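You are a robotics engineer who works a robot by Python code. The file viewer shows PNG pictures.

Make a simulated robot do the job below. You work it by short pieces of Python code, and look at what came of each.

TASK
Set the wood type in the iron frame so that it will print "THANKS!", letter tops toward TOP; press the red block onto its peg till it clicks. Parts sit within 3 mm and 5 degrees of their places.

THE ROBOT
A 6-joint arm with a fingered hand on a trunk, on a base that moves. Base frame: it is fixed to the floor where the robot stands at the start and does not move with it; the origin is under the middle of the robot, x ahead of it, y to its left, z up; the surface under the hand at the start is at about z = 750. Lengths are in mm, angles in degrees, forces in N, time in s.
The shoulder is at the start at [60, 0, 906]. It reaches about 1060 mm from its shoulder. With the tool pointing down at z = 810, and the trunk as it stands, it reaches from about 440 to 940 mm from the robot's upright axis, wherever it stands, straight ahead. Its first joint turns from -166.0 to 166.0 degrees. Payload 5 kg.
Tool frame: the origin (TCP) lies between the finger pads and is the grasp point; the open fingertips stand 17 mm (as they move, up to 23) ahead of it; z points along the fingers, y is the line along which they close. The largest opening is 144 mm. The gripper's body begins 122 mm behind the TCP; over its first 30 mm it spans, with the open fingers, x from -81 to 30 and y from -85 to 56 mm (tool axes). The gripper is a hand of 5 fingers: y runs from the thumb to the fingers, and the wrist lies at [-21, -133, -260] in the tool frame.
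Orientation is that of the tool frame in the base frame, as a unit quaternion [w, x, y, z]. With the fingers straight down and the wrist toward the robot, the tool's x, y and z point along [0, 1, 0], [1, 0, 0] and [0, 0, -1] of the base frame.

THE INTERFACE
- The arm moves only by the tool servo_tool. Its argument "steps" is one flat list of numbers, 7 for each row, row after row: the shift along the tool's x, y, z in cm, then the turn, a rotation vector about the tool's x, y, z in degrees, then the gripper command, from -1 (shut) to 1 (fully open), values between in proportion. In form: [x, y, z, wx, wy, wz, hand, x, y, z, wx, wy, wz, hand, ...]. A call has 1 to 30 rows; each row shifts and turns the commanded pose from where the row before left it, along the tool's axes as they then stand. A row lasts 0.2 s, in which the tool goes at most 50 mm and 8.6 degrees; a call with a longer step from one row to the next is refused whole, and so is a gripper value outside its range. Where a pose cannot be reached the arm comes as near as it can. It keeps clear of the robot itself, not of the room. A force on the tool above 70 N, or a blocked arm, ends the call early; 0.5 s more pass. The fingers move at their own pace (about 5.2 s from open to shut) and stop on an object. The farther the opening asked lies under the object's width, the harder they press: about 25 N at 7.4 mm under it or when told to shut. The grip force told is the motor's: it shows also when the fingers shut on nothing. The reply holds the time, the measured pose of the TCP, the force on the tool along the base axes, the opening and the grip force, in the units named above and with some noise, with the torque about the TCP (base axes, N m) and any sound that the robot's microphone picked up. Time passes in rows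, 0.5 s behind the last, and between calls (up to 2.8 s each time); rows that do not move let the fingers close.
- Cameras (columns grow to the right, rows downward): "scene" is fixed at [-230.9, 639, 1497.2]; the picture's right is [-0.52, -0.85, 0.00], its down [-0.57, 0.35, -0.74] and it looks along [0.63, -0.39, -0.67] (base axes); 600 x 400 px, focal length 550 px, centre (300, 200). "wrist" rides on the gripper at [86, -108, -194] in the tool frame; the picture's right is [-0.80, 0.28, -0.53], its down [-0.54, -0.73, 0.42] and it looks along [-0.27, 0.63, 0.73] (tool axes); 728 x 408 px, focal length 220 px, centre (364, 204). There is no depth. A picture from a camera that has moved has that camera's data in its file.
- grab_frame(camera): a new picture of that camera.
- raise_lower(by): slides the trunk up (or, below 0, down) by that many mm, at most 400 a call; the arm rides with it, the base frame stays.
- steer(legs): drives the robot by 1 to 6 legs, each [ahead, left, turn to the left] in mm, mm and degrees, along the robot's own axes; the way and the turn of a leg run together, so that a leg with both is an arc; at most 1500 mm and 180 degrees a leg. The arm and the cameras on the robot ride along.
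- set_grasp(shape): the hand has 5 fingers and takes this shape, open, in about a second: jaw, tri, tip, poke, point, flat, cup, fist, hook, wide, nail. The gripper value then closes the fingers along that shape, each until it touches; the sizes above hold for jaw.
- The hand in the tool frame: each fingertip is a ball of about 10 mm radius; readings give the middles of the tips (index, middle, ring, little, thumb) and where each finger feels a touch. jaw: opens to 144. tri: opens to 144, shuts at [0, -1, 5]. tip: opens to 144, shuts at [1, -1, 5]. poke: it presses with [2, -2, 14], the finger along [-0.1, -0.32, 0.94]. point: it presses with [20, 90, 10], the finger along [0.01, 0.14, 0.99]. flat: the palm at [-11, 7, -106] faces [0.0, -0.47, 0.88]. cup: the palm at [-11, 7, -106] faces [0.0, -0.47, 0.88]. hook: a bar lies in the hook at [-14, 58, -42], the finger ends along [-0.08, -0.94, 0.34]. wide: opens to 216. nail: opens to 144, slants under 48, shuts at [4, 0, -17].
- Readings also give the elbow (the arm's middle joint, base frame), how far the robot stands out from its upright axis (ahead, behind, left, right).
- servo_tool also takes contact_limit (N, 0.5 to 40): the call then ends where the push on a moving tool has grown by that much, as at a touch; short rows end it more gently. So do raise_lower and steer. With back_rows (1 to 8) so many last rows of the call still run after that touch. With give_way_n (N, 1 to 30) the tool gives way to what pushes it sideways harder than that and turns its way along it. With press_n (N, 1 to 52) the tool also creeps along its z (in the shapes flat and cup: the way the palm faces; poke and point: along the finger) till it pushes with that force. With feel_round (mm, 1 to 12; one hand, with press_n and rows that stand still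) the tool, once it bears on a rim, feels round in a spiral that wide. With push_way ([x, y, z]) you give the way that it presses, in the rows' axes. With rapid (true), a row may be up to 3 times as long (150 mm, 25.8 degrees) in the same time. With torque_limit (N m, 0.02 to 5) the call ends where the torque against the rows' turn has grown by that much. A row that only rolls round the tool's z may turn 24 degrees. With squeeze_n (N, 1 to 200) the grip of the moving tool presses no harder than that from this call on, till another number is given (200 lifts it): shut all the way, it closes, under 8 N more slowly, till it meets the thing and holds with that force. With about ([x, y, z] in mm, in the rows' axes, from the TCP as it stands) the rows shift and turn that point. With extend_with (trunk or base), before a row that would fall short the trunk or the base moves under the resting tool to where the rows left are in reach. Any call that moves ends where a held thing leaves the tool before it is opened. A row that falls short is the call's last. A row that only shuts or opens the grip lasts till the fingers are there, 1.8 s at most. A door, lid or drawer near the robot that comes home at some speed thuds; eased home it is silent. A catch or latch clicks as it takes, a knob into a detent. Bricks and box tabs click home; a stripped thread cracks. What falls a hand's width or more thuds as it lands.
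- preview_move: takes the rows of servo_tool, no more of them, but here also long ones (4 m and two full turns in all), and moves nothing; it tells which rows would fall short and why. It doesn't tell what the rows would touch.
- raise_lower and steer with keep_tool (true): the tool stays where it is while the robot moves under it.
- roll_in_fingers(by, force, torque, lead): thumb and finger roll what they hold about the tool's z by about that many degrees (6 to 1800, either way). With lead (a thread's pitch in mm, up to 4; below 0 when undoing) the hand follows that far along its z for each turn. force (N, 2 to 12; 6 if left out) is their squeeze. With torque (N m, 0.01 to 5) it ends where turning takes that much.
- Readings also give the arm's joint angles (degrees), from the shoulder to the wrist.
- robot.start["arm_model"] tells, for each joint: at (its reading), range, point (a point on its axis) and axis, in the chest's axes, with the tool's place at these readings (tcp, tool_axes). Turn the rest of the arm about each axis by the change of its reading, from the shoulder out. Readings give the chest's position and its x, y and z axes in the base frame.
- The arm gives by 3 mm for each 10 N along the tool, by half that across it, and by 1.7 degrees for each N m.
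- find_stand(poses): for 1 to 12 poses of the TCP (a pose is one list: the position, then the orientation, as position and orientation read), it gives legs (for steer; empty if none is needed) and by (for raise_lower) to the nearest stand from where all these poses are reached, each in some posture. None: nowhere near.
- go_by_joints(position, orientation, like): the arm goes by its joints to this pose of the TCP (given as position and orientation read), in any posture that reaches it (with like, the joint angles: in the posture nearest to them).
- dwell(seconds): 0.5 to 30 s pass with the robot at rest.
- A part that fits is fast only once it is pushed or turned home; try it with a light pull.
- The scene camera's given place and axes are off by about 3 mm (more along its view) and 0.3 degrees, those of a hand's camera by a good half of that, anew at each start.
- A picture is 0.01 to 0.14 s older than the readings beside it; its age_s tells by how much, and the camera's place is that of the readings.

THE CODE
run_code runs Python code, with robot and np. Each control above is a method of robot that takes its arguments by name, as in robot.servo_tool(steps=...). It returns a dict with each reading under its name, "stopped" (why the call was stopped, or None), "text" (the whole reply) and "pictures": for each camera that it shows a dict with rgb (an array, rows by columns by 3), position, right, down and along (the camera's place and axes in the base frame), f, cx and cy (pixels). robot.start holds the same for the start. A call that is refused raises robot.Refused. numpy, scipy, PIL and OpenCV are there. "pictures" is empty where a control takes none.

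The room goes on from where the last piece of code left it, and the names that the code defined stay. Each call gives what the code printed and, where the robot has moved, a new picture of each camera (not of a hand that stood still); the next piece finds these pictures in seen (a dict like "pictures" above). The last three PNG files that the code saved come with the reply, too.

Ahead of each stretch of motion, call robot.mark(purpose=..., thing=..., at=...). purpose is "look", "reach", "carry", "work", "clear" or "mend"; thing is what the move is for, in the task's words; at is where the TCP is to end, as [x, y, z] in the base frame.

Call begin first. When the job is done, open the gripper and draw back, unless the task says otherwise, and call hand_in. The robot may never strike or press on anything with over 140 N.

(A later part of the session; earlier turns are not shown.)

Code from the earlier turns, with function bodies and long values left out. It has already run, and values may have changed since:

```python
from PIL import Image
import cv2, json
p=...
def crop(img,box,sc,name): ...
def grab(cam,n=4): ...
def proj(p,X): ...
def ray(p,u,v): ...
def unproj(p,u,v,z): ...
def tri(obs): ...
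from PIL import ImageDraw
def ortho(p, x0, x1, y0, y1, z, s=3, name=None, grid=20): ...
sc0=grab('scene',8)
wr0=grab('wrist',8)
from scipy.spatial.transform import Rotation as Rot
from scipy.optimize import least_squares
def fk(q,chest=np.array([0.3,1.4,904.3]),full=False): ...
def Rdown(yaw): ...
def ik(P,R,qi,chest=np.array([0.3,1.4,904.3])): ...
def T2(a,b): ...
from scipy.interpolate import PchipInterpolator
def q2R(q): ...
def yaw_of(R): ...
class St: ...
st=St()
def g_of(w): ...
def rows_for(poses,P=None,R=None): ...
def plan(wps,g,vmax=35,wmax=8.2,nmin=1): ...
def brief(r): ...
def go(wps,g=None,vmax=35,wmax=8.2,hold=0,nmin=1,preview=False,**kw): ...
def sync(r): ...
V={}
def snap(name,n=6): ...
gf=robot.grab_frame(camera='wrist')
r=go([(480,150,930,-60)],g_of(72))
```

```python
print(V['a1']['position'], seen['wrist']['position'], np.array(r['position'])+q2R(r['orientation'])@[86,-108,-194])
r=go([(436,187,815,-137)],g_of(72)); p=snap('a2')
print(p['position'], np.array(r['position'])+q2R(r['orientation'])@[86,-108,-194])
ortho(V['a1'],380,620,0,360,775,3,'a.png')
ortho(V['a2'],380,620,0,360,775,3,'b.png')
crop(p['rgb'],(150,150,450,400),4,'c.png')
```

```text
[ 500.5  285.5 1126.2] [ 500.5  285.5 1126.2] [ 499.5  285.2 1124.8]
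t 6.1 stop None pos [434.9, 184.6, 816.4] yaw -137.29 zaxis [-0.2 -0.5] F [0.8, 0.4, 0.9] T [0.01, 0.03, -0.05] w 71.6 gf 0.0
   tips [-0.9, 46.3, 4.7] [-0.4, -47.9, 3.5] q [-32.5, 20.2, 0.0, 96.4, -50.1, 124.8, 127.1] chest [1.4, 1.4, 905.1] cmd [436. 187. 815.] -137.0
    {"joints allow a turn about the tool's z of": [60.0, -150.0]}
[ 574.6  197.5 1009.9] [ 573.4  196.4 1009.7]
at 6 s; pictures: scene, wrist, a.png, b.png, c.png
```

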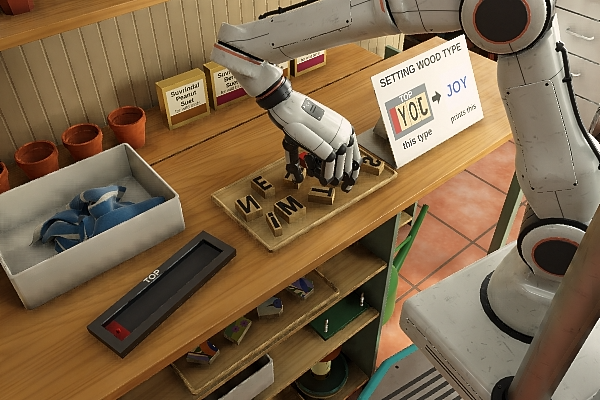

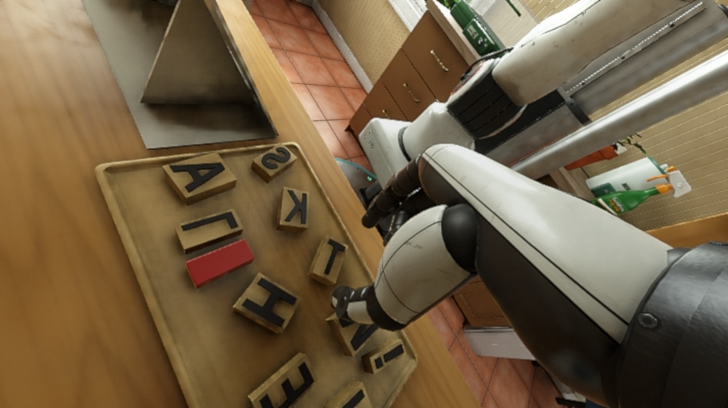

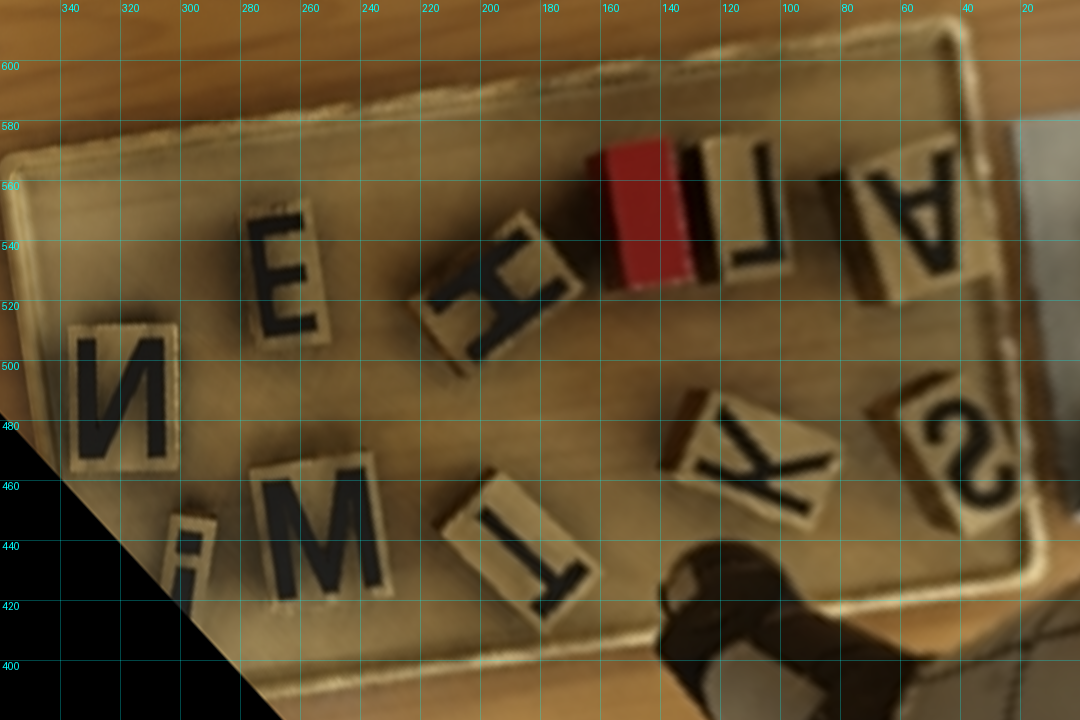

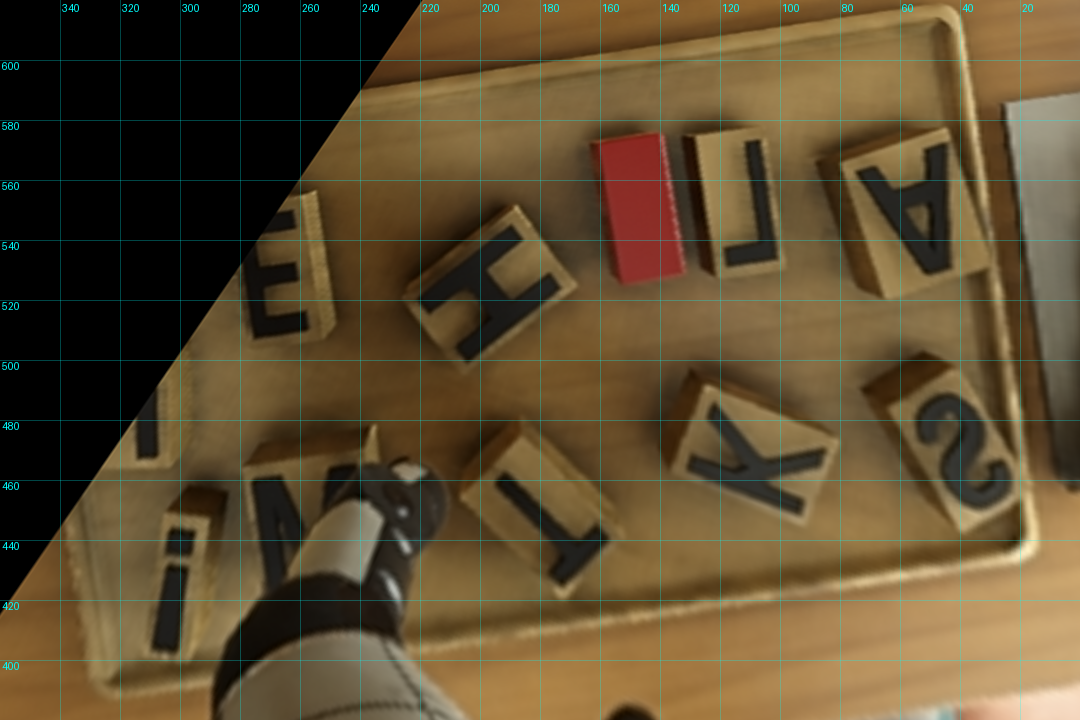

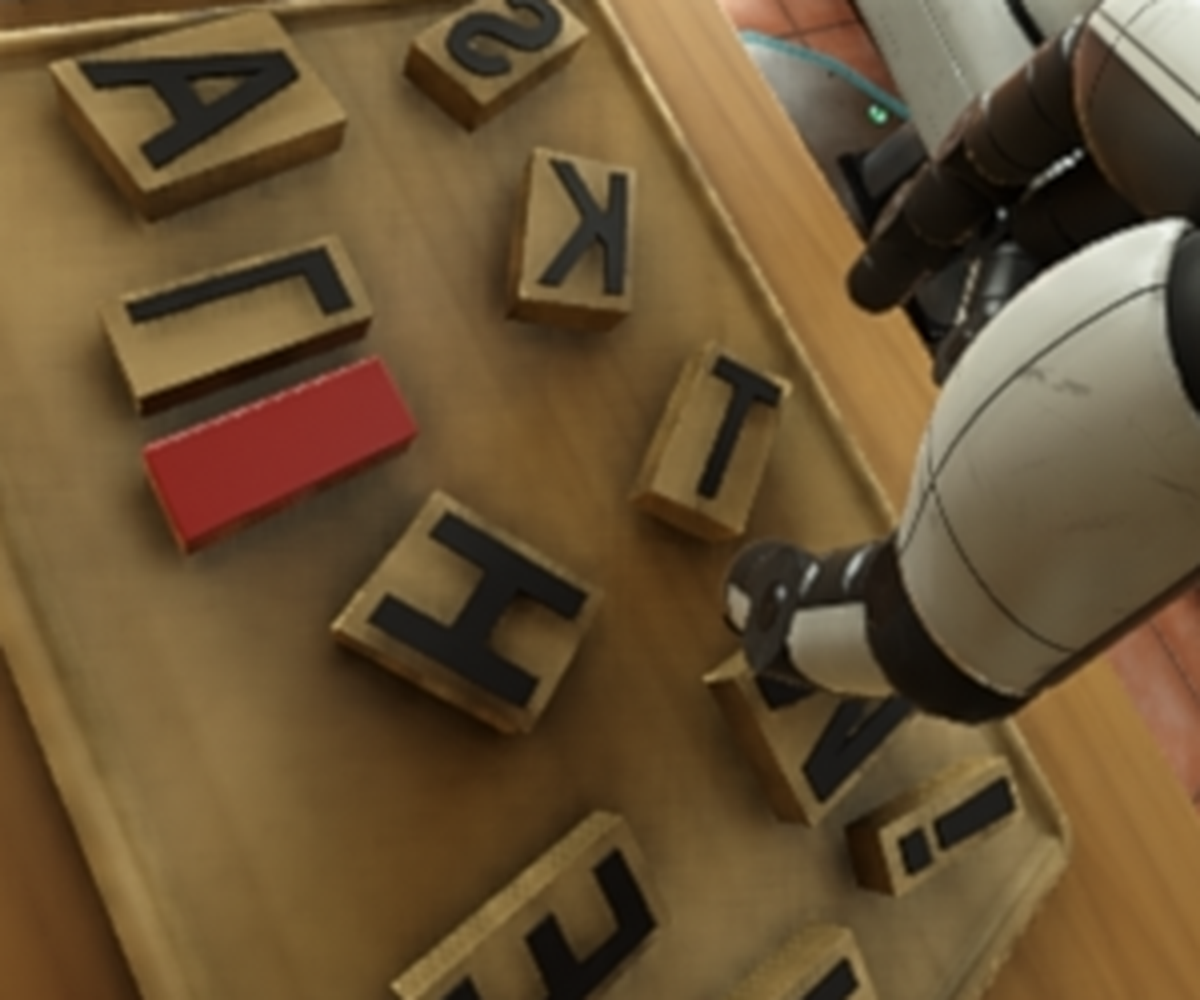

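```python
np.set_printoptions(precision=2,suppress=True,linewidth=160)
def sample(p,X):
    uv=(proj(p,X)-0.5).astype(np.float32)
    return cv2.remap(np.asarray(p['rgb']).astype(np.float32),uv[...,0],uv[...,1],cv2.INTER_CUBIC)
def local(c,yaw,z,hw,hl,s):
    u=np.array([np.cos(np.radians(yaw)),np.sin(np.radians(yaw)),0]); rt=np.array([u[1],-u[0],0])
    a=hl-(np.arange(int(2*hl*s))+.5)/s; b=-hw+(np.arange(int(2*hw*s))+.5)/s
    A,B=np.meshgrid(a,b,indexing='ij')
    return np.array([c[0],c[1],z])+A[...,None]*u+B[...,None]*rt,A,B
from scipy import ndimage as ndi
def glyph(p,c,yaw,w,z=775,s=4):
    X,A,B=local(c,yaw,z,w/2+3,29,s); im=sample(p,X)
    f=im[...,0]-0.6*im[...,2]
    inner=(abs(A)<22)&(abs(B)<w/2-2)
    lo,hi=np.percentile(f[inner],8),np.percentile(f[inner],80)
    m=f<(lo+hi)/2
    core=(im[...,0]-im[...,2]<14)&m
    lab,n=ndi.label(core); sz=ndi.sum(core&inner,lab,range(1,n+1)); keep=np.isin(lab,1+np.where(sz>15*s*s)[0])
    m&=ndi.binary_dilation(keep,iterations=int(1.3*s))
    return X[m].mean(0),m,im
B0={'T':((436,187),-137,28),'H':((522,194),-52,32),'A':((547,56),-161,36),'N':((487,319),0,36),'K':((467,108),-111,32),'S':((469,39),-150,28),'!':((425,299),173,15),'L':((552,112),7,23),'E':((528,266),-173,25),'M':((443,253),8,41)}
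vis={'start':'THANKS!LEM','a1':'THANKSLEM','a2':'HAKSL!'}
OBS=[];tiles=[]
for v,ls in vis.items():
    for L in ls:
        c,m,im=glyph(V[v],*B0[L]); OBS.append((v,L,proj(V[v],c))); print(v,L,c,m.sum()/16)
def camR(p): 
    M=np.array([p['right'],p['down'],p['along']]).T; U,_,Vt=np.linalg.svd(M); return U@Vt
def corr(p,e):
    R=camR(p); q=dict(p); q['position']=p['position']+R@e[:3]; R2=R@Rot.from_rotvec(np.radians(e[3:6])).as_matrix()
    q['right'],q['down'],q['along']=R2.T; return q
def ba(OBS):
    Ls=sorted({o[1] for o in OBS})
    def f(x):
        res=[]
        cams={v:corr(V[v],x) for v in {o[0] for o in OBS}}
        for L in Ls:
            P=np.array([unproj(cams[v],*uv,x[6])[:2] for v,l,uv in OBS if l==L]); res+=list(((P-P.mean(0))/0.3).ravel())
        return np.r_[res,x[:3]/1.7,x[3:6]/0.17]
    s=least_squares(f,np.r_[np.zeros(6),775]); print(s.x,'sd',np.sqrt(np.diag(np.linalg.inv(s.jac.T@s.jac))),'rms',0.3*np.sqrt(np.mean(s.fun[:-6]**2)))
    return s.x
E=ba(OBS)
sc1=grab('scene',4)
a=ortho(sc0,380,560,120,360,775,3); b=ortho(sc1,380,560,120,360,775,3)
Image.fromarray(np.hstack([np.array(a),np.array(b)])).save('a.png')
```

```text
start T [431.72 182.93 775.  ] 292.4375
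start H [518.96 195.59 775.  ] 376.1875
start A [546.39  52.76 775.  ] 136.0
start N [486.98 320.72 775.  ] 657.3125
start K [462.42 108.79 775.  ] 364.3125
start S [468.67  38.2  775.  ] 323.1875
start ! [420.78 300.81 775.  ] 270.5625
code9:21: RuntimeWarning: Mean of empty slice.
  return X[m].mean(0),m,im
numpy/_core/_methods.py:136: RuntimeWarning: invalid value encountered in divide
  ret = um.true_divide(
start L [nan nan nan] 0.0
start E [526.5  269.51 775.  ] 296.5625
start M [442.24 254.24 775.  ] 880.125
a1 T [431.36 181.37 775.  ] 222.6875
a1 H [521.5  195.09 775.  ] 580.6875
a1 A [534.91  47.1  775.  ] 44.8125
a1 N [487.18 319.69 775.  ] 754.8125
a1 K [460.79 107.35 775.  ] 66.5625
a1 S [nan nan nan] 0.0
a1 L [nan nan nan] 0.0
a1 E [527.93 268.79 775.  ] 424.625
a1 M [442.22 253.01 775.  ] 943.4375
a2 H [522.06 197.55 775.  ] 719.0625
a2 A [550.    54.12 775.  ] 615.0625
a2 K [464.12 109.62 775.  ] 492.9375
a2 S [469.75  39.18 775.  ] 493.375
a2 L [548.09 107.82 775.  ] 291.5625
a2 ! [421.72 302.45 775.  ] 292.125
Traceback (most recent call last):
  File "code9", line 43, in <module>
    E=ba(OBS)
  File "code9", line 41, in ba
    s=least_squares(f,np.r_[np.zeros(6),775]); print(s.x,'sd',np.sqrt(np.diag(np.linalg.inv(s.jac.T@s.jac))),'rms',0.3*np.sqrt(np.mean(s.fun[:-6]**2)))
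ValueError: Residuals are not finite in the initial point.
at 6 s; pictures: none, as the robot has not moved
```

```python
def tile(p,c,yaw,z=775,hw=24,hl=32,s=4):
    X,A,B=local(c,yaw,z,hw,hl,s); return np.clip(sample(p,X),0,255)
rows=[]
for v in ['start','a1','a2']:
    rows.append(np.hstack([tile(V[v],*( (B0[L][:2]) if (v,L)!=('a2','T') else ((446,180),-135))) for L in 'THANKS!']))
Image.fromarray(np.clip(np.vstack(rows)*1.4,0,255).astype(np.uint8)).save('b.png')
sc1=grab('scene',4)
a=ortho(sc0,380,560,120,360,775,3); b=ortho(sc1,380,560,120,360,775,3)
Image.fromarray(np.hstack([np.array(a),np.array(b)])).save('a.png')
```

```text
at 6 s; pictures: b.png, a.png
```

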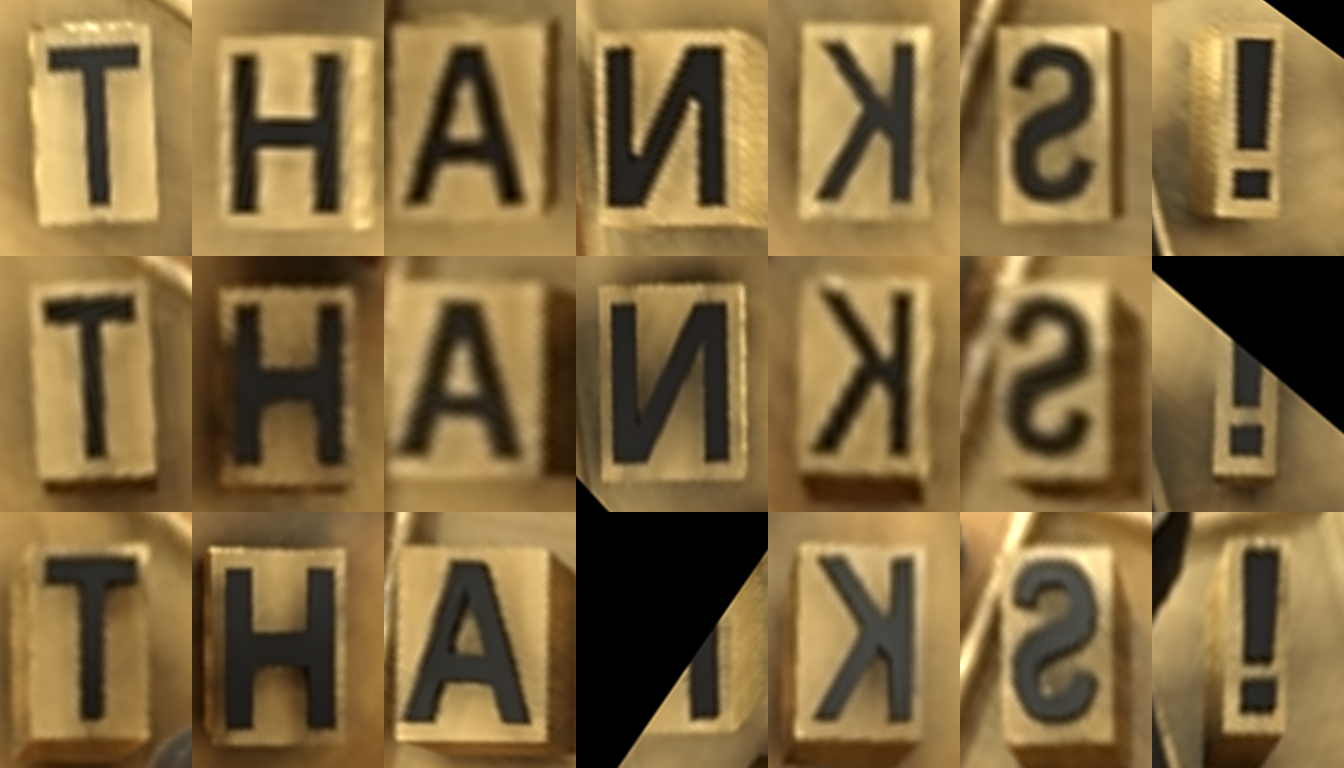

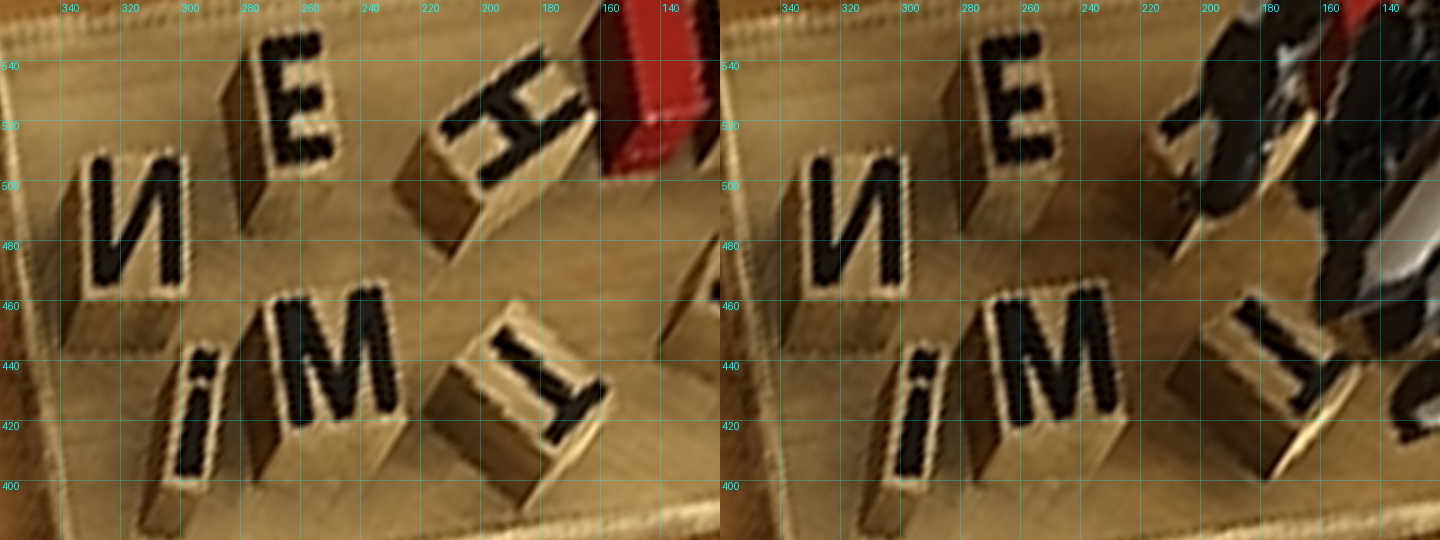

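```python
def qpath(s):
    t=s.replace('M',' M ').replace('Q',' Q ').replace('L',' L ').split();i=0;P=[]
    while i<len(t):
        if t[i] in 'ML': P.append((float(t[i+1]),float(t[i+2])));i+=3
        else:
            a=np.array(P[-1]);b=np.array(t[i+1:i+3],float);c=np.array(t[i+3:i+5],float);i+=5
            for u in np.linspace(0,1,7)[1:]: P.append(tuple((1-u)**2*a+2*u*(1-u)*b+u*u*c))
    return P
GL={'T':[[(773,1181),(773,0),(478,0),(478,1181),(23,1181),(23,1409),(1229,1409),(1229,1181)]],
'H':[[(1046,0),(1046,604),(432,604),(432,0),(137,0),(137,1409),(432,1409),(432,848),(1046,848),(1046,1409),(1341,1409),(1341,0)]],
'A':[[(1133,0),(1008,360),(471,360),(346,0),(51,0),(565,1409),(913,1409),(1425,0)],[(739,1192),(709,1088),(537,582),(942,582),(803,987)]],
'N':[[(995,0),(381,1085),(399,880),(399,0),(137,0),(137,1409),(474,1409),(1097,315),(1079,520),(1079,1409),(1341,1409),(1341,0)]],
'K':[[(1112,0),(606,647),(432,514),(432,0),(137,0),(137,1409),(432,1409),(432,770),(1067,1409),(1411,1409),(809,813),(1460,0)]],
'!':[[(455,426),(225,426),(193,1409),(487,1409)],[(193,0),(193,270),(481,270),(481,0)]],
'L':[[(137,0),(137,1409),(432,1409),(432,228),(1188,228),(1188,0)]],
'E':[[(137,0),(137,1409),(1245,1409),(1245,1181),(432,1181),(432,827),(1184,827),(1184,599),(432,599),(432,228),(1286,228),(1286,0)]],
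'S':[qpath('M1286 406 Q1286 199 1132.5 89.5 Q979 -20 682 -20 Q411 -20 257 76 Q103 172 59 367 L344 414 Q373 302 457 251.5 Q541 201 690 201 Q999 201 999 389 Q999 449 963.5 488 Q928 527 863.5 553 Q799 579 616 616 Q458 653 396 675.5 Q334 698 284 728.5 Q234 759 199 802 Q164 845 144.5 903 Q125 961 125 1036 Q125 1227 268.5 1328.5 Q412 1430 686 1430 Q948 1430 1079.5 1348 Q1211 1266 1249 1077 L963 1038 Q941 1129 873.5 1175 Q806 1221 680 1221 Q412 1221 412 1053 Q412 998 440.5 963 Q469 928 525 903.5 Q581 879 752 842 Q955 799 1042.5 762.5 Q1130 726 1181 677.5 Q1232 629 1259 561.5 Q1286 494 1286 406')]}
GR={}
for L,ps in GL.items():
    a=np.vstack(ps);lo,hi=a.min(0),a.max(0);im=np.zeros((800,800),np.uint8)
    cv2.fillPoly(im,[np.round((199.5+400*(1-(np.array(q)-lo)/(hi-lo)))*16).astype(np.int32) for q in ps],255,cv2.LINE_8,4)
    GR[L]=cv2.GaussianBlur(im.astype(np.float32)/255,(0,0),2)
def Rblk(yaw,pitch=0,roll=0):
    # columns: right, up, normal
    u=np.array([np.cos(np.radians(yaw)),np.sin(np.radians(yaw)),0]); rt=np.array([u[1],-u[0],0])
    return np.array([rt,u,[0,0,1]]).T@Rot.from_rotvec(np.radians([pitch,roll,0])).as_matrix()
def rays(p,U,Vv): return p['along']+((U-p['cx'])/p['f'])[...,None]*p['right']+((Vv-p['cy'])/p['f'])[...,None]*p['down']
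def hit(p,D,C,R):
    t=((C-p['position'])@R[:,2])/(D@R[:,2]); X=p['position']+D*t[...,None]-C
    return X@R[:,0],X@R[:,1]
class GF:
    def __init__(s,p,L,C,R,w,excl=None,sig=0.65,alim=(-22.5,22.5)):
        s.p,s.L,s.sig=p,L,sig
        uv=proj(p,[C+R@[a*(w/2+4),b*29,0] for a in(-1,1) for b in(-1,1)]);H,W=p['rgb'].shape[:2]
        u0,v0=np.maximum(np.floor(uv.min(0)).astype(int),0);u1,v1=np.minimum(np.ceil(uv.max(0)).astype(int),[W,H])
        k=3;s.k=k;U,Vv=np.meshgrid(u0+(np.arange((u1-u0)*k)+.5)/k,v0+(np.arange((v1-v0)*k)+.5)/k);s.D=rays(p,U,Vv)
        b,a=hit(p,s.D[1::3,1::3],C,R);s.m=(abs(b)<w/2-1.0)&(a>alim[0])&(a<alim[1])
        if excl is not None: s.m&=~excl[v0:v1,u0:u1]
        s.y=np.asarray(p['rgb'],float)[v0:v1,u0:u1,0][s.m];a=a[s.m]/25;b=b[s.m]/25
        s.Bs=np.stack([a*0+1,a,b,a*a,a*b,b*b],1)
    def res(s,C,R,gw,gh,dil=0):
        b,a=hit(s.p,s.D,C,R)
        al=ndi.map_coordinates(GR[s.L],[399.5-a/gh*400,399.5+b/gw*400],order=1)
        al=ndi.gaussian_filter(al,s.sig*s.k)[1::3,1::3][s.m]
        M=np.c_[s.Bs*(1-al)[:,None],al,al*(1-al)]
        co=np.linalg.lstsq(M,s.y,rcond=None)[0]
        return (M@co-s.y)/s.y.std()
def fitg(p,L,c,yaw,w,z=775,size=None,excl=None,search=0):
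    x=np.array([c[0],c[1],yaw,*(size if size is not None else (w-6,40))],float)
    if search:
        best=None
        g=GF(p,L,np.r_[x[:2],z],Rblk(x[2]),w+2,excl)
        for dx in np.arange(-search,search+.1,2):
            for dy in np.arange(-search,search+.1,2):
                e=np.mean(g.res(np.r_[x[0]+dx,x[1]+dy,z],Rblk(x[2]),x[3],x[4])**2)
                if best is None or e<best[0]: best=(e,dx,dy)
        x[:2]+=best[1:]
    n=3 if size is not None else 5
    for it in range(3):
        g=GF(p,L,np.r_[x[:2],z],Rblk(x[2]),w,excl); x0=x.copy()
        def f(d):
            y=x0.copy();y[:n]+=d-10; return g.res(np.r_[y[:2],z],Rblk(y[2]),y[3],y[4])
        s=least_squares(f,np.full(n,10.),diff_step=3e-3); x[:n]+=s.x-10
    return x,np.sqrt(np.mean(s.fun**2))
vis={'start':'THANKS!LE','a1':'THANKSLE','a2':'HAKSL!'}
OBS=[]
for L in 'THANKS!LE':
    for v in vis:
        if L not in vis[v]: continue
        x,e=fitg(V[v],L,*B0[L]); OBS.append((v,L,proj(V[v],np.r_[x[:2],775]))); s=''
        if L in 'HNS': x2,e2=fitg(V[v],L,B0[L][0],B0[L][1]+180,B0[L][2]); s=f'flipped {x2} {e2:.3f}'
        print(L,v,x,'%.3f'%e,s)
print(fitg(V['a2'],'T',(446,180),-135,28))
E=ba(OBS)
```

```text
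T start [ 435.55  186.69 -134.46   23.32   40.29] 0.102 
T a1 [ 435.63  185.52 -134.17   23.04   41.  ] 0.130 
H start [521.27 195.66 -52.17  27.31  39.97] 0.159 flipped [521.62 195.1  127.84  27.32  40.31] 0.151
H a1 [521.75 194.43 -52.37  27.15  40.54] 0.271 flipped [521.89 194.17 127.6   27.18  40.52] 0.260
H a2 [522.32 197.35 -52.13  26.76  40.35] 0.283 flipped [522.42 197.12 127.9   26.75  39.96] 0.275
A start [ 547.44   52.55 -161.89   31.39   40.06] 0.114 
A a1 [ 547.49   51.3  -161.97   31.37   39.  ] 0.135 
A a2 [ 548.57   53.65 -161.94   31.53   39.72] 0.203 
N start [487.33 320.62   0.88  29.05  39.79] 0.145 flipped [487.18 320.55 180.88  29.04  39.77] 0.143
N a1 [487.36 319.5    0.88  28.94  40.02] 0.199 flipped [487.22 319.43 180.88  28.94  40.01] 0.200
K start [ 466.39  106.46 -111.84   24.69   39.81] 0.173 
K a1 [ 466.57  105.15 -112.31   25.12   41.19] 0.144 
K a2 [ 467.34  107.99 -112.     24.44   40.45] 0.261 
S start [ 468.37   38.15 -149.44   21.02   39.22] 0.233 flipped [468.48  37.38  30.21  20.69  39.08] 0.224
S a1 [ 468.56   37.06 -149.69   21.2    39.73] 0.223 flipped [468.54  36.16  31.06  21.12  39.68] 0.219
S a2 [ 469.68   39.52 -148.82   20.95   39.43] 0.277 flipped [469.73  38.74  30.49  20.82  39.54] 0.280
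! start [422.89 300.45 171.3   10.    40.37] 0.091 
! a2 [423.15 302.12 171.48   8.49  40.36] 0.155 
L start [551.35 111.05   8.23  17.05  40.73] 0.108 
L a1 [551.15 110.22   9.02  18.17  39.86] 0.119 
L a2 [552.24 112.53   8.62  17.2   39.77] 0.166 
E start [ 528.06  266.84 -171.55   19.19   40.31] 0.099 
E a1 [ 528.16  265.61 -171.49   19.12   40.31] 0.190 
(array([ 446.79,  179.32, -134.89,   22.6 ,   40.04]), np.float64(0.2140147646693465))
[ -0.61  -3.8    2.11  -0.54   0.12   0.19 779.35] sd [1.   0.86 1.28 0.09 0.09 0.1  1.96] rms 0.3172021849711531
at 6 s; pictures: none, as the robot has not moved
```

```python
def overlay(p,box,sc,name,lines=(),balls=(),gain=1.0,gamma=1.0):
    rgb=np.clip(255*(np.asarray(p['rgb'],float)*gain/255)**gamma,0,255)
    im=Image.fromarray(rgb.astype(np.uint8)).crop(box); im=im.resize((int(im.width*sc),int(im.height*sc)),Image.BICUBIC); d=ImageDraw.Draw(im,'RGBA')
    for pts,col in lines:
        uv=(proj(p,np.array(pts))-box[:2])*sc; d.line([tuple(q) for q in uv],fill=col,width=1)
    for c,rad in balls:
        v=c-p['position'];v/=np.linalg.norm(v);a=np.cross(v,[0,0,1]);a/=np.linalg.norm(a);b=np.cross(v,a)
        t=np.linspace(0,2*np.pi,40);uv=(proj(p,c+rad*(np.outer(np.cos(t),a)+np.outer(np.sin(t),b)))-box[:2])*sc; d.line([tuple(q) for q in uv],fill=(0,255,0,200),width=1)
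    if name: im.save(name)
    return im
def tips(r):
    R=q2R(r['orientation']);return [np.array(r['position'])+R@r['fingertips'][i] for i in (0,4)]
overlay(V['a2'],(290,190,430,330),7,'a.png',balls=[(t,10) for t in tips(V['a2']['r'])],gamma=0.7)
overlay(sc1,(260,130,380,220),9,'b.png',balls=[(t,10) for t in tips(V['a2']['r'])],gamma=0.7)
t1=[tile(V['a2'],(522.37,197.23),-52.1,s=8,hw=20,hl=28),tile(V['a2'],(469.7,39.1),-149.5,s=8,hw=20,hl=28),tile(V['a1'],(487.3,319.45),0.9,s=8,hw=20,hl=28),tile(V['start'],(468.4,37.8),-149.5,s=8,hw=20,hl=28)]
Image.fromarray(np.clip(1.4*np.vstack([np.hstack(t1),np.hstack([t[::-1,::-1] for t in t1])]),0,255).astype(np.uint8)).save('c.png')
for v in ['a1','a2']:
    p=V[v];R=q2R(p['r']['orientation']);print(R.T@(p['position']-p['r']['position'])); print(np.round(R.T@camR(p),4).tolist())
R=Rdown(0);print(np.round(R.T@camR(wr0),4).tolist())
```

```text
[  86.97 -107.75 -195.4 ]
[[-0.7969, -0.5414, -0.2683], [0.2828, -0.7266, 0.6262], [-0.5339, 0.4231, 0.7321]]
[  86.07 -109.62 -194.17]
[[-0.7941, -0.5451, -0.2688], [0.2873, -0.7265, 0.6242], [-0.5355, 0.4185, 0.7335]]
[[-0.7965, -0.5422, -0.2675], [0.2838, -0.726, 0.6264], [-0.5339, 0.4231, 0.7321]]
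at 6 s; pictures: a.png, b.png, c.png
```

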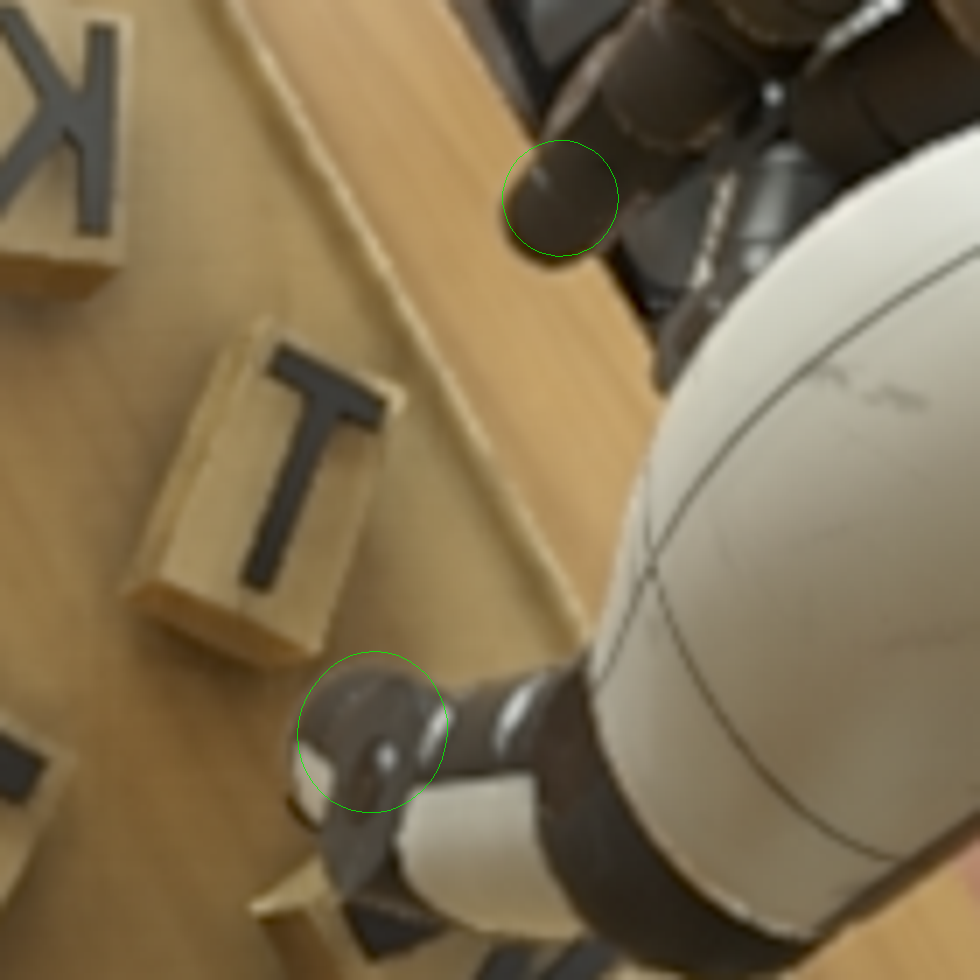

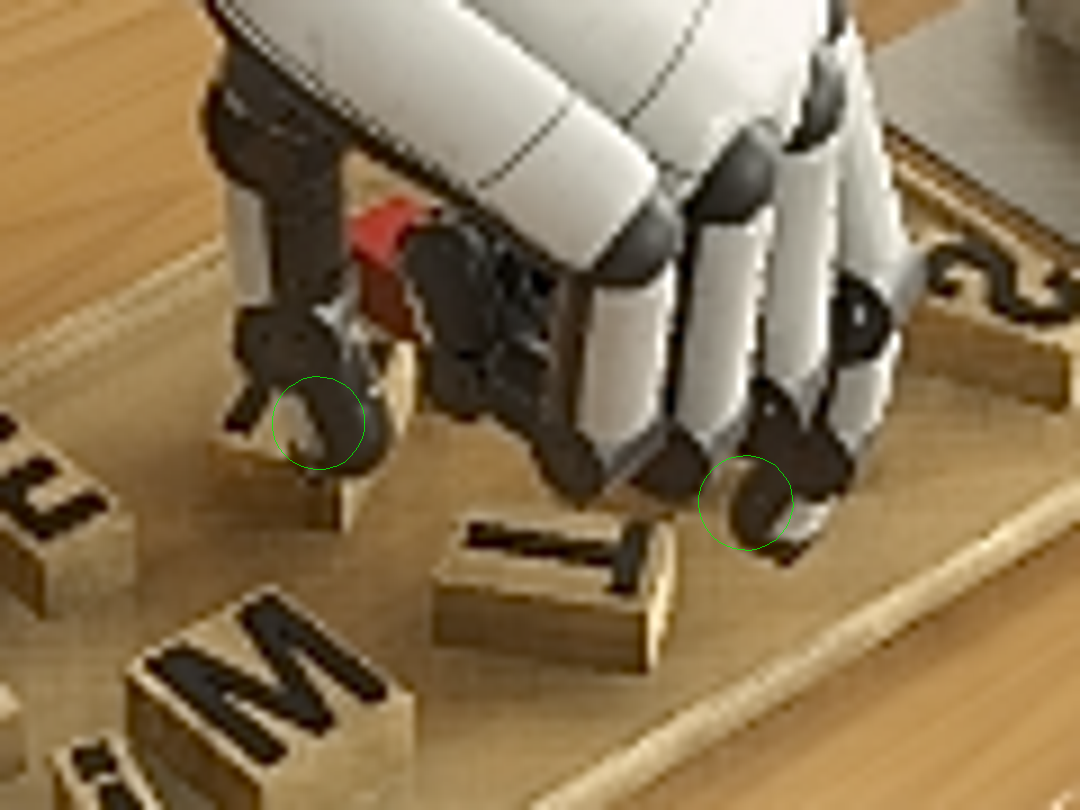

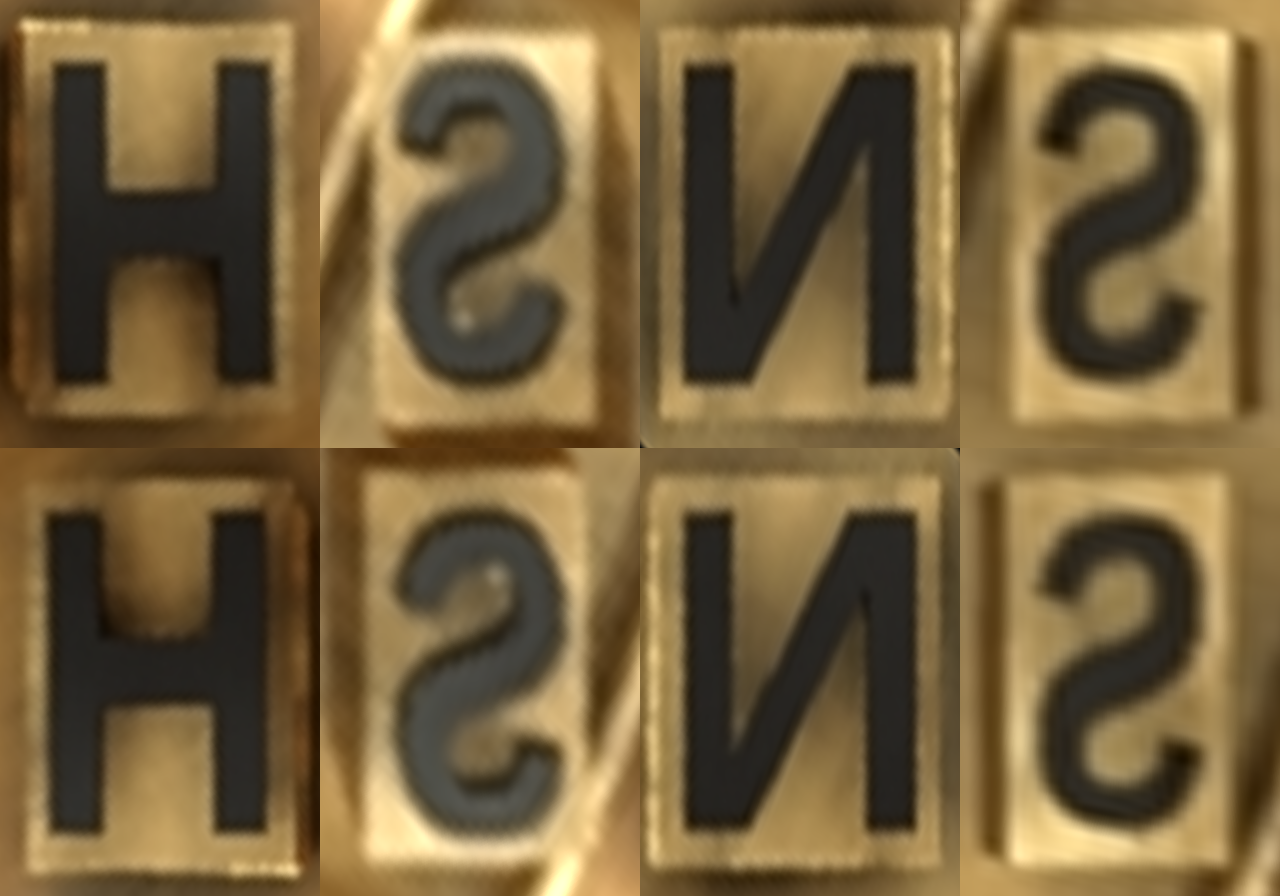

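```python
for L in 'HNS': GR[L]=(GR[L]+GR[L][::-1,::-1])/2
pr=robot.preview_move(steps=[0,0,0,0,0,0,0]); print(pr)
print(tips(st.last)); print([st.P+st.R@st.last['fingertips'][i] for i in range(5)])
R=q2R(st.last['orientation']);print([st.last['position']+R@st.last['fingertips'][i] for i in range(5)])
M0=Rdown(0).T@camR(wr0)
for v in V:
    Rt=camR(V[v])@M0.T; print(v,yaw_of(Rt),Rt[:,2]*57.3,V[v]['position']-Rt@[87,-109.3,-195.4],V[v]['position']-Rt@[86,-108,-194])
print(seen['wrist']['position'],seen['wrist']['along'],robot.grab_frame(camera='wrist')['pictures']['wrist']['position'])
```

```text
{'stopped': None, 'text': 'every row is in reach\nfingertips at the last pose, as now bent (base frame): [[401.0, 155.0, 811.0], [430.0, 199.0, 883.0], [418.0, 219.0, 895.0], [409.0, 232.0, 903.0], [470.0, 219.0, 812.0]]', 'every row is in reach': '', 'fingertips at the last pose, as now bent (base frame)': [[401.0, 155.0, 811.0], [430.0, 199.0, 883.0], [418.0, 219.0, 895.0], [409.0, 232.0, 903.0], [470.0, 219.0, 812.0]], 'pictures': {}}
[array([400.25, 153.81, 812.12]), array([469.81, 217.35, 812.46])]
[array([401.52, 156.08, 810.3 ]), array([431.7 , 199.53, 882.2 ]), array([419.46, 219.84, 894.2 ]), array([410.41, 232.19, 901.7 ]), array([470.76, 219.96, 811.5 ])]
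[array([400.25, 153.81, 812.12]), array([430.93, 197.77, 883.5 ]), array([418.84, 218.25, 895.36]), array([409.88, 230.71, 902.78]), array([469.81, 217.35, 812.46])]
start 1.301423018489076e-14 [ -0.   -0.  -57.3] [537.8  41.7 972.8] [536.5  42.7 974.2]
a1 -60.04993681929042 [  0.    -0.01 -57.3 ] [479.69 147.34 930.81] [479.91 148.97 932.21]
a2 -137.17392424197462 [ -0.21  -0.23 -57.3 ] [434.6  186.21 815.05] [436.23 186.37 816.44]
[ 574.6  197.5 1009.9] [-0.64 -0.23 -0.73] [ 574.6  197.5 1009.9]
at 6 s; pictures: scene, wrist
```

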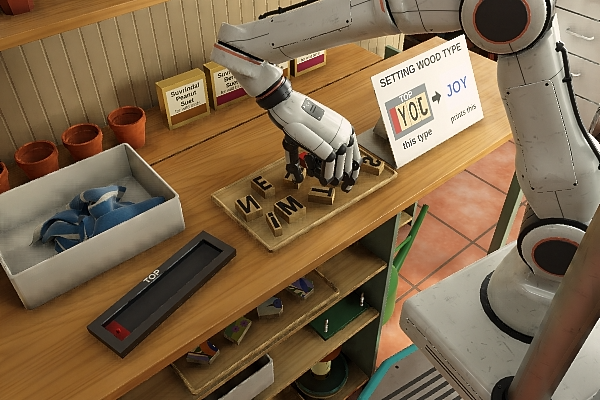

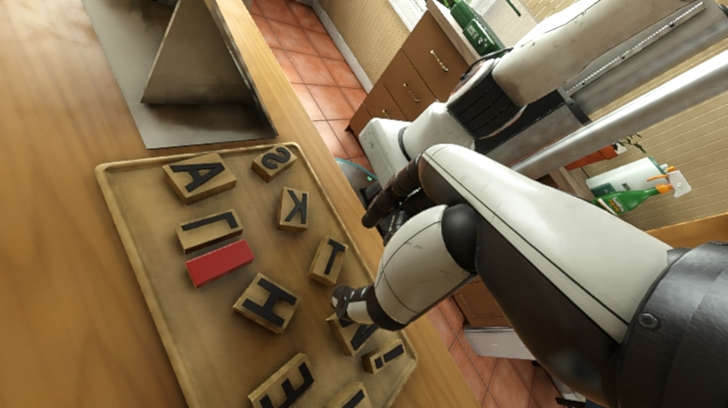

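```python
MNT=np.array([86.5,-108.7,-195.4])
def toolpose(p):
    Rt=camR(p)@M0.T; return p['position']-Rt@MNT,Rt
robot.mark(purpose="reach",thing="wood type T",at=[446.5,177.3,774])
r=go([(446.8,177.6,796,-134.6),(446.8,177.6,774,-134.6)],g_of(64),vmax=12)
p=snap('T0'); P,R=toolpose(p); print(P,yaw_of(R),R[:,2]*57.3)
for z in [773,775,777,779]:
    print(z,fitg(p,'T',(446,179),-135,28,z),fitg(V['a2'],'T',(446,179),-135,28,z))
overlay(p,(280,190,420,330),7,'a.png',balls=[(t,10) for t in tips(r)],gamma=0.7)
```

```text
t 7.5 stop None pos [445.3, 177.6, 774.8] yaw -134.77 zaxis [-0.26 -0.02] F [0.5, 0.5, -0.2] T [0.02, -0.01, 0.01] w 60.7 gf 0.1
   tips [0.4, 41.7, 5.4] [-0.4, -43.1, 3.9] q [-31.5, 23.1, 0.0, 98.5, -47.1, 116.4, 129.3] chest [1.3, 1.3, 905.1] cmd [446.8 177.6 774. ] -134.6
    {"joints allow a turn about the tool's z of": [60.0, -140.0]}
[446.71 176.89 773.14] -134.73583082997817 [ -0.22  -0.08 -57.3 ]
773 (array([ 457.33,  190.2 , -135.52,    6.1 ,  108.06]), np.float64(0.6496851851490157)) (array([ 445.7 ,  179.17, -134.89,   22.79,   40.38]), np.float64(0.21354979548536587))
775 (array([ 466.23,  203.78, -128.39,   -0.86,  130.63]), np.float64(0.7570359133351591)) (array([ 446.79,  179.32, -134.89,   22.59,   40.04]), np.float64(0.21401541568279825))
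777 (array([ 507.49,  246.55, -124.68,   44.81,  131.78]), np.float64(0.6023466019817122)) (array([ 447.87,  179.47, -134.89,   22.41,   39.74]), np.float64(0.2235101178590321))
779 (array([ 473.35,  206.9 , -130.04,   16.34,  127.37]), np.float64(0.5839289297245043)) (array([ 448.95,  179.62, -134.89,   22.23,   39.42]), np.float64(0.22885123279392255))
at 8 s; pictures: scene, wrist, a.png
```

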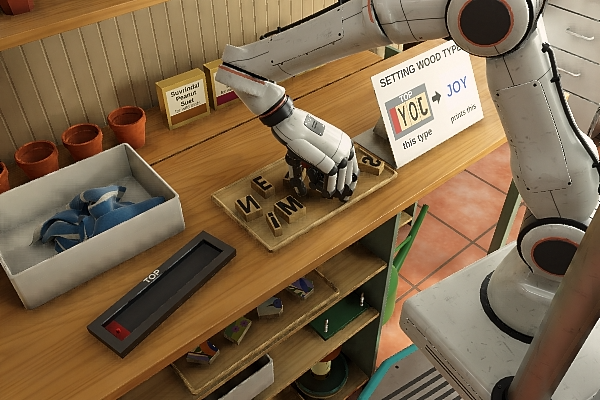

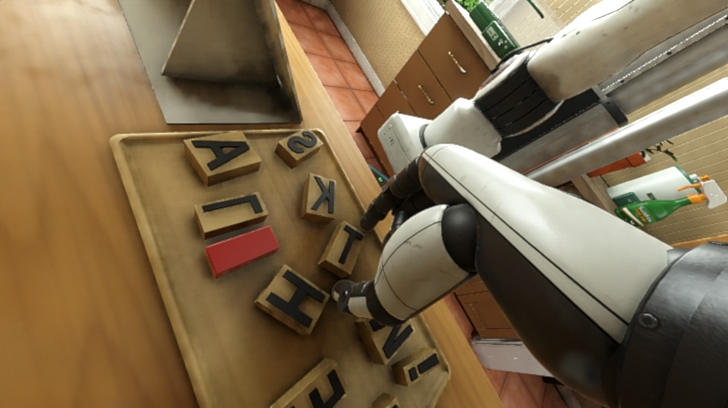

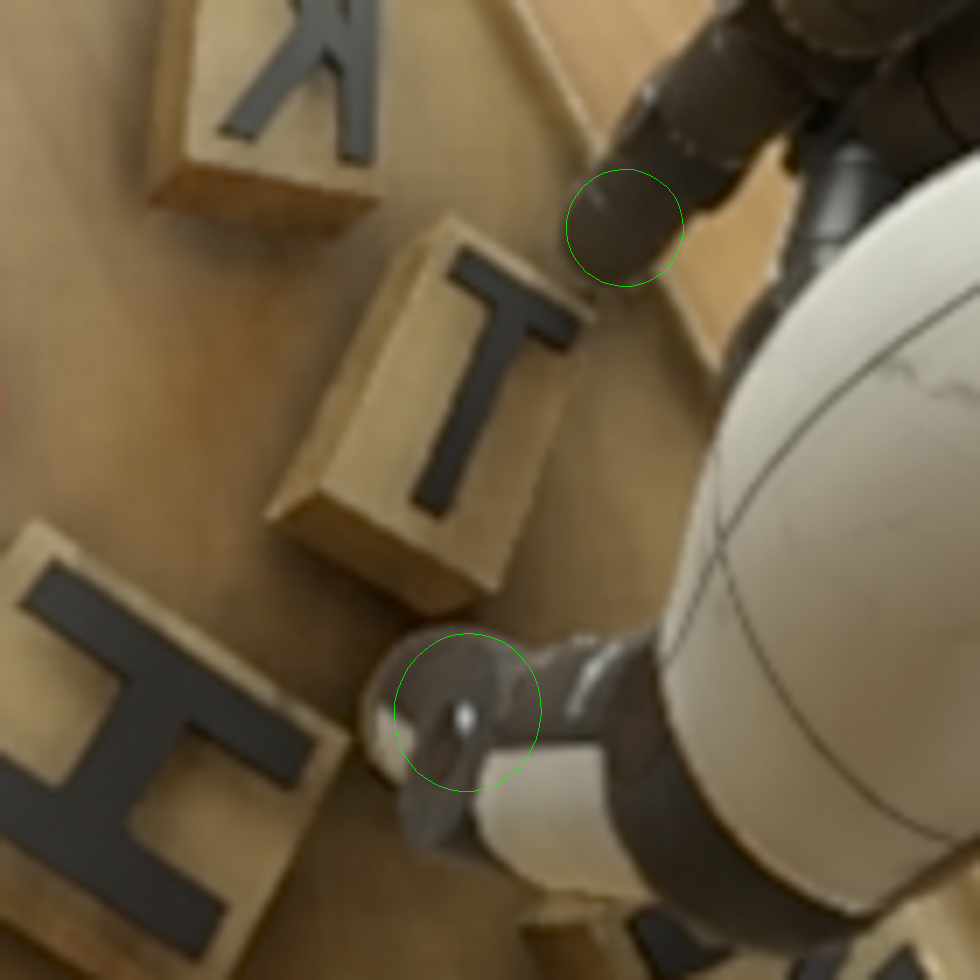

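```python
a=ortho(V['a2'],400,590,20,250,775,3); b=ortho(V['T0'],400,590,20,250,775,3)
Image.fromarray(np.hstack([np.array(a),np.array(b)])).save('a.png')
for L in 'HAKSL!':
    print(L,fitg(V['T0'],L,*B0[L]),fitg(V['a2'],L,*B0[L]))
c=unproj(p,280+470/7,190+385/7,775);print(c); print(fitg(p,'T',c[:2],-135,28))
print(r['text'])
```

```text
H (array([522.54, 196.76, -52.28,  26.8 ,  40.47]), np.float64(0.2684864684900359)) (array([522.36, 197.25, -52.12,  26.75,  40.12]), np.float64(0.2666084888991529))
A (array([ 548.43,   52.69, -161.89,   31.66,   40.05]), np.float64(0.21818514933610716)) (array([ 548.57,   53.65, -161.94,   31.53,   39.72]), np.float64(0.20321345408384944))
K (array([ 467.46,  107.55, -112.33,   24.68,   40.79]), np.float64(0.30138596920913163)) (array([ 467.34,  107.99, -112.  ,   24.44,   40.45]), np.float64(0.2605523637048259))
S (array([ 469.37,   38.44, -148.72,   21.  ,   39.72]), np.float64(0.28581345462252516)) (array([ 469.69,   39.12, -148.85,   20.82,   39.59]), np.float64(0.24325470857759185))
L (array([552.29, 111.81,   8.53,  17.47,  39.94]), np.float64(0.17320263989237744)) (array([552.24, 112.53,   8.62,  17.2 ,  39.77]), np.float64(0.16638127232603725))
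! (array([423.52, 301.92, 171.54,   8.79,  40.45]), np.float64(0.17198187769191436)) (array([423.15, 302.12, 171.48,   8.49,  40.36]), np.float64(0.1546388362619751))
[460.02 166.68 775.  ]
(array([ 459.28,  168.13, -136.18,   23.79,   39.97]), np.float64(0.19262339859725533))
time: 7.5
position: [445.3, 177.6, 774.8]
orientation: [0.001, 0.925, -0.381, -0.002]
force: [0.5, 0.5, -0.2]
torque: [0.02, -0.01, 0.01]
width: 60.7
grasp_force: 0.1
shape: tip
fingertips: [[0.4, 41.7, 5.4], [-12.1, -5.4, -67.2], [-35.3, -9.9, -77.9], [-52.4, -12.1, -87.1], [-0.4, -43.1, 3.9]]
joint angles: [-31.5, 23.1, 0.0, 98.5, -47.1, 116.4, 129.3]
elbow: [207.1, 90.8, 1217.3]
joints allow a turn about the tool's z of: [60.0, -140.0]
trunk travel left (down, up): [-315.0, 275.0]
robot x, y, heading: [-2.0, -0.1, 0.0]
stands out: [615.0, 319.0, 347.0, 319.0]
chest position: [1.3, 1.3, 905.1]
chest axes: [[1.0, 0.0, -0.0008], [0.0, 1.0, -0.0011], [0.0008, 0.0011, 1.0]]
at 8 s; pictures: a.png
```

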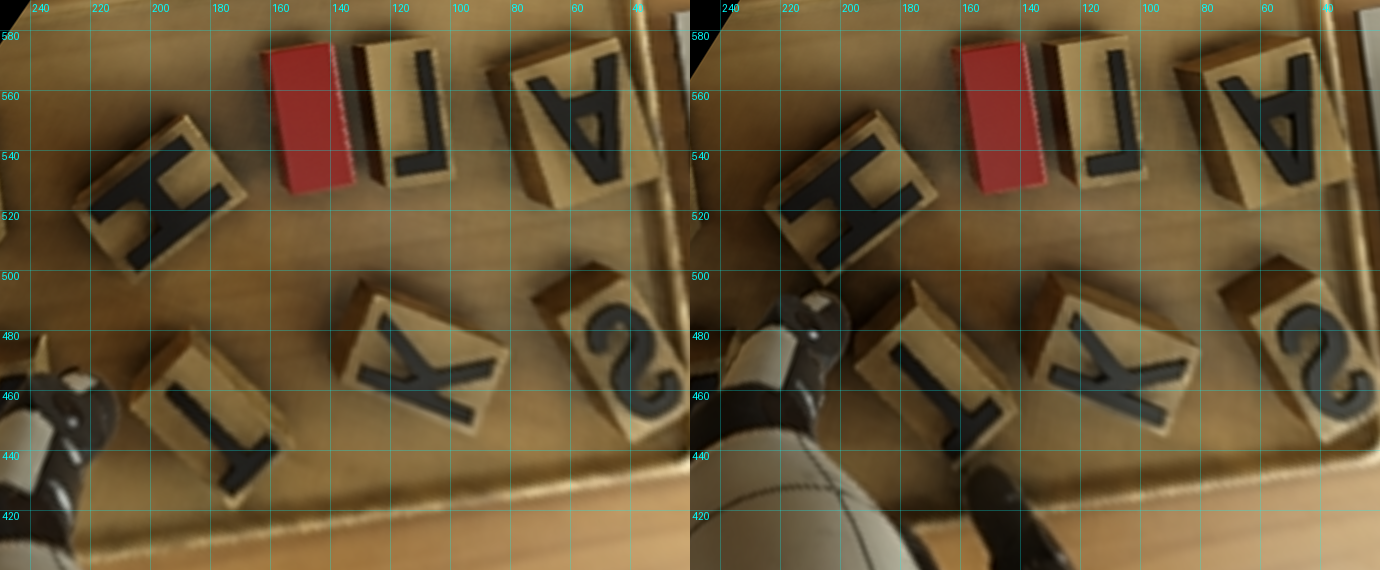

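```python
def intool(p,c,z=775):
    P,R=toolpose(p); return R.T@(np.r_[c[:2],z]-P)
x,e=fitg(V['T0'],'T',(459.3,168.1),-136,28); d=intool(V['T0'],x); print(d)
tgt=st.P+st.R@np.array([d[0]+0.5,d[1]+4.5,0]); print(tgt)
robot.mark(purpose="mend",thing="wood type T",at=list(map(float,tgt)))
r=go([(tgt[0],tgt[1],774.3,-136.0)],vmax=6)
p=snap('T1'); P,R=toolpose(p); print(P,yaw_of(R),R[:,2]*57.3)
x,e=fitg(p,'T',(459.3,168.1),-136,28,search=4); print(x,e,intool(p,x)); print(fitg(p,'H',*B0['H']))
overlay(p,(280,190,420,330),7,'a.png',balls=[(t,10) for t in tips(r)],gamma=0.7)
```

```text
[15.1  -2.61 -1.89]
[456.58 165.3  774.  ]
t 8.5 stop None pos [456.4, 164.3, 774.5] yaw -135.90 zaxis [ 0.02 -0.26] F [0.5, 0.9, -0.3] T [0.06, -0.01, 0.02] w 60.7 gf 0.2
   tips [0.4, 41.7, 5.4] [-0.4, -43.1, 3.9] q [-29.8, 23.5, 0.0, 97.6, -47.8, 116.7, 128.9] chest [1.3, 1.3, 905.1] cmd [456.58 165.3  774.3 ] -136.0
    {"joints allow a turn about the tool's z of": [60.0, -140.0]}
[455.11 165.02 774.45] -135.96268365210304 [ -0.04  -0.27 -57.3 ]
[ 457.3   167.29 -135.97   22.48   40.14] 0.20718978665624677 [-0.11 -3.16 -0.56]
(array([523.1 , 196.59, -53.32,  26.79,  41.2 ]), np.float64(0.2723834212918927))
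at 8 s; pictures: scene, wrist, a.png
```

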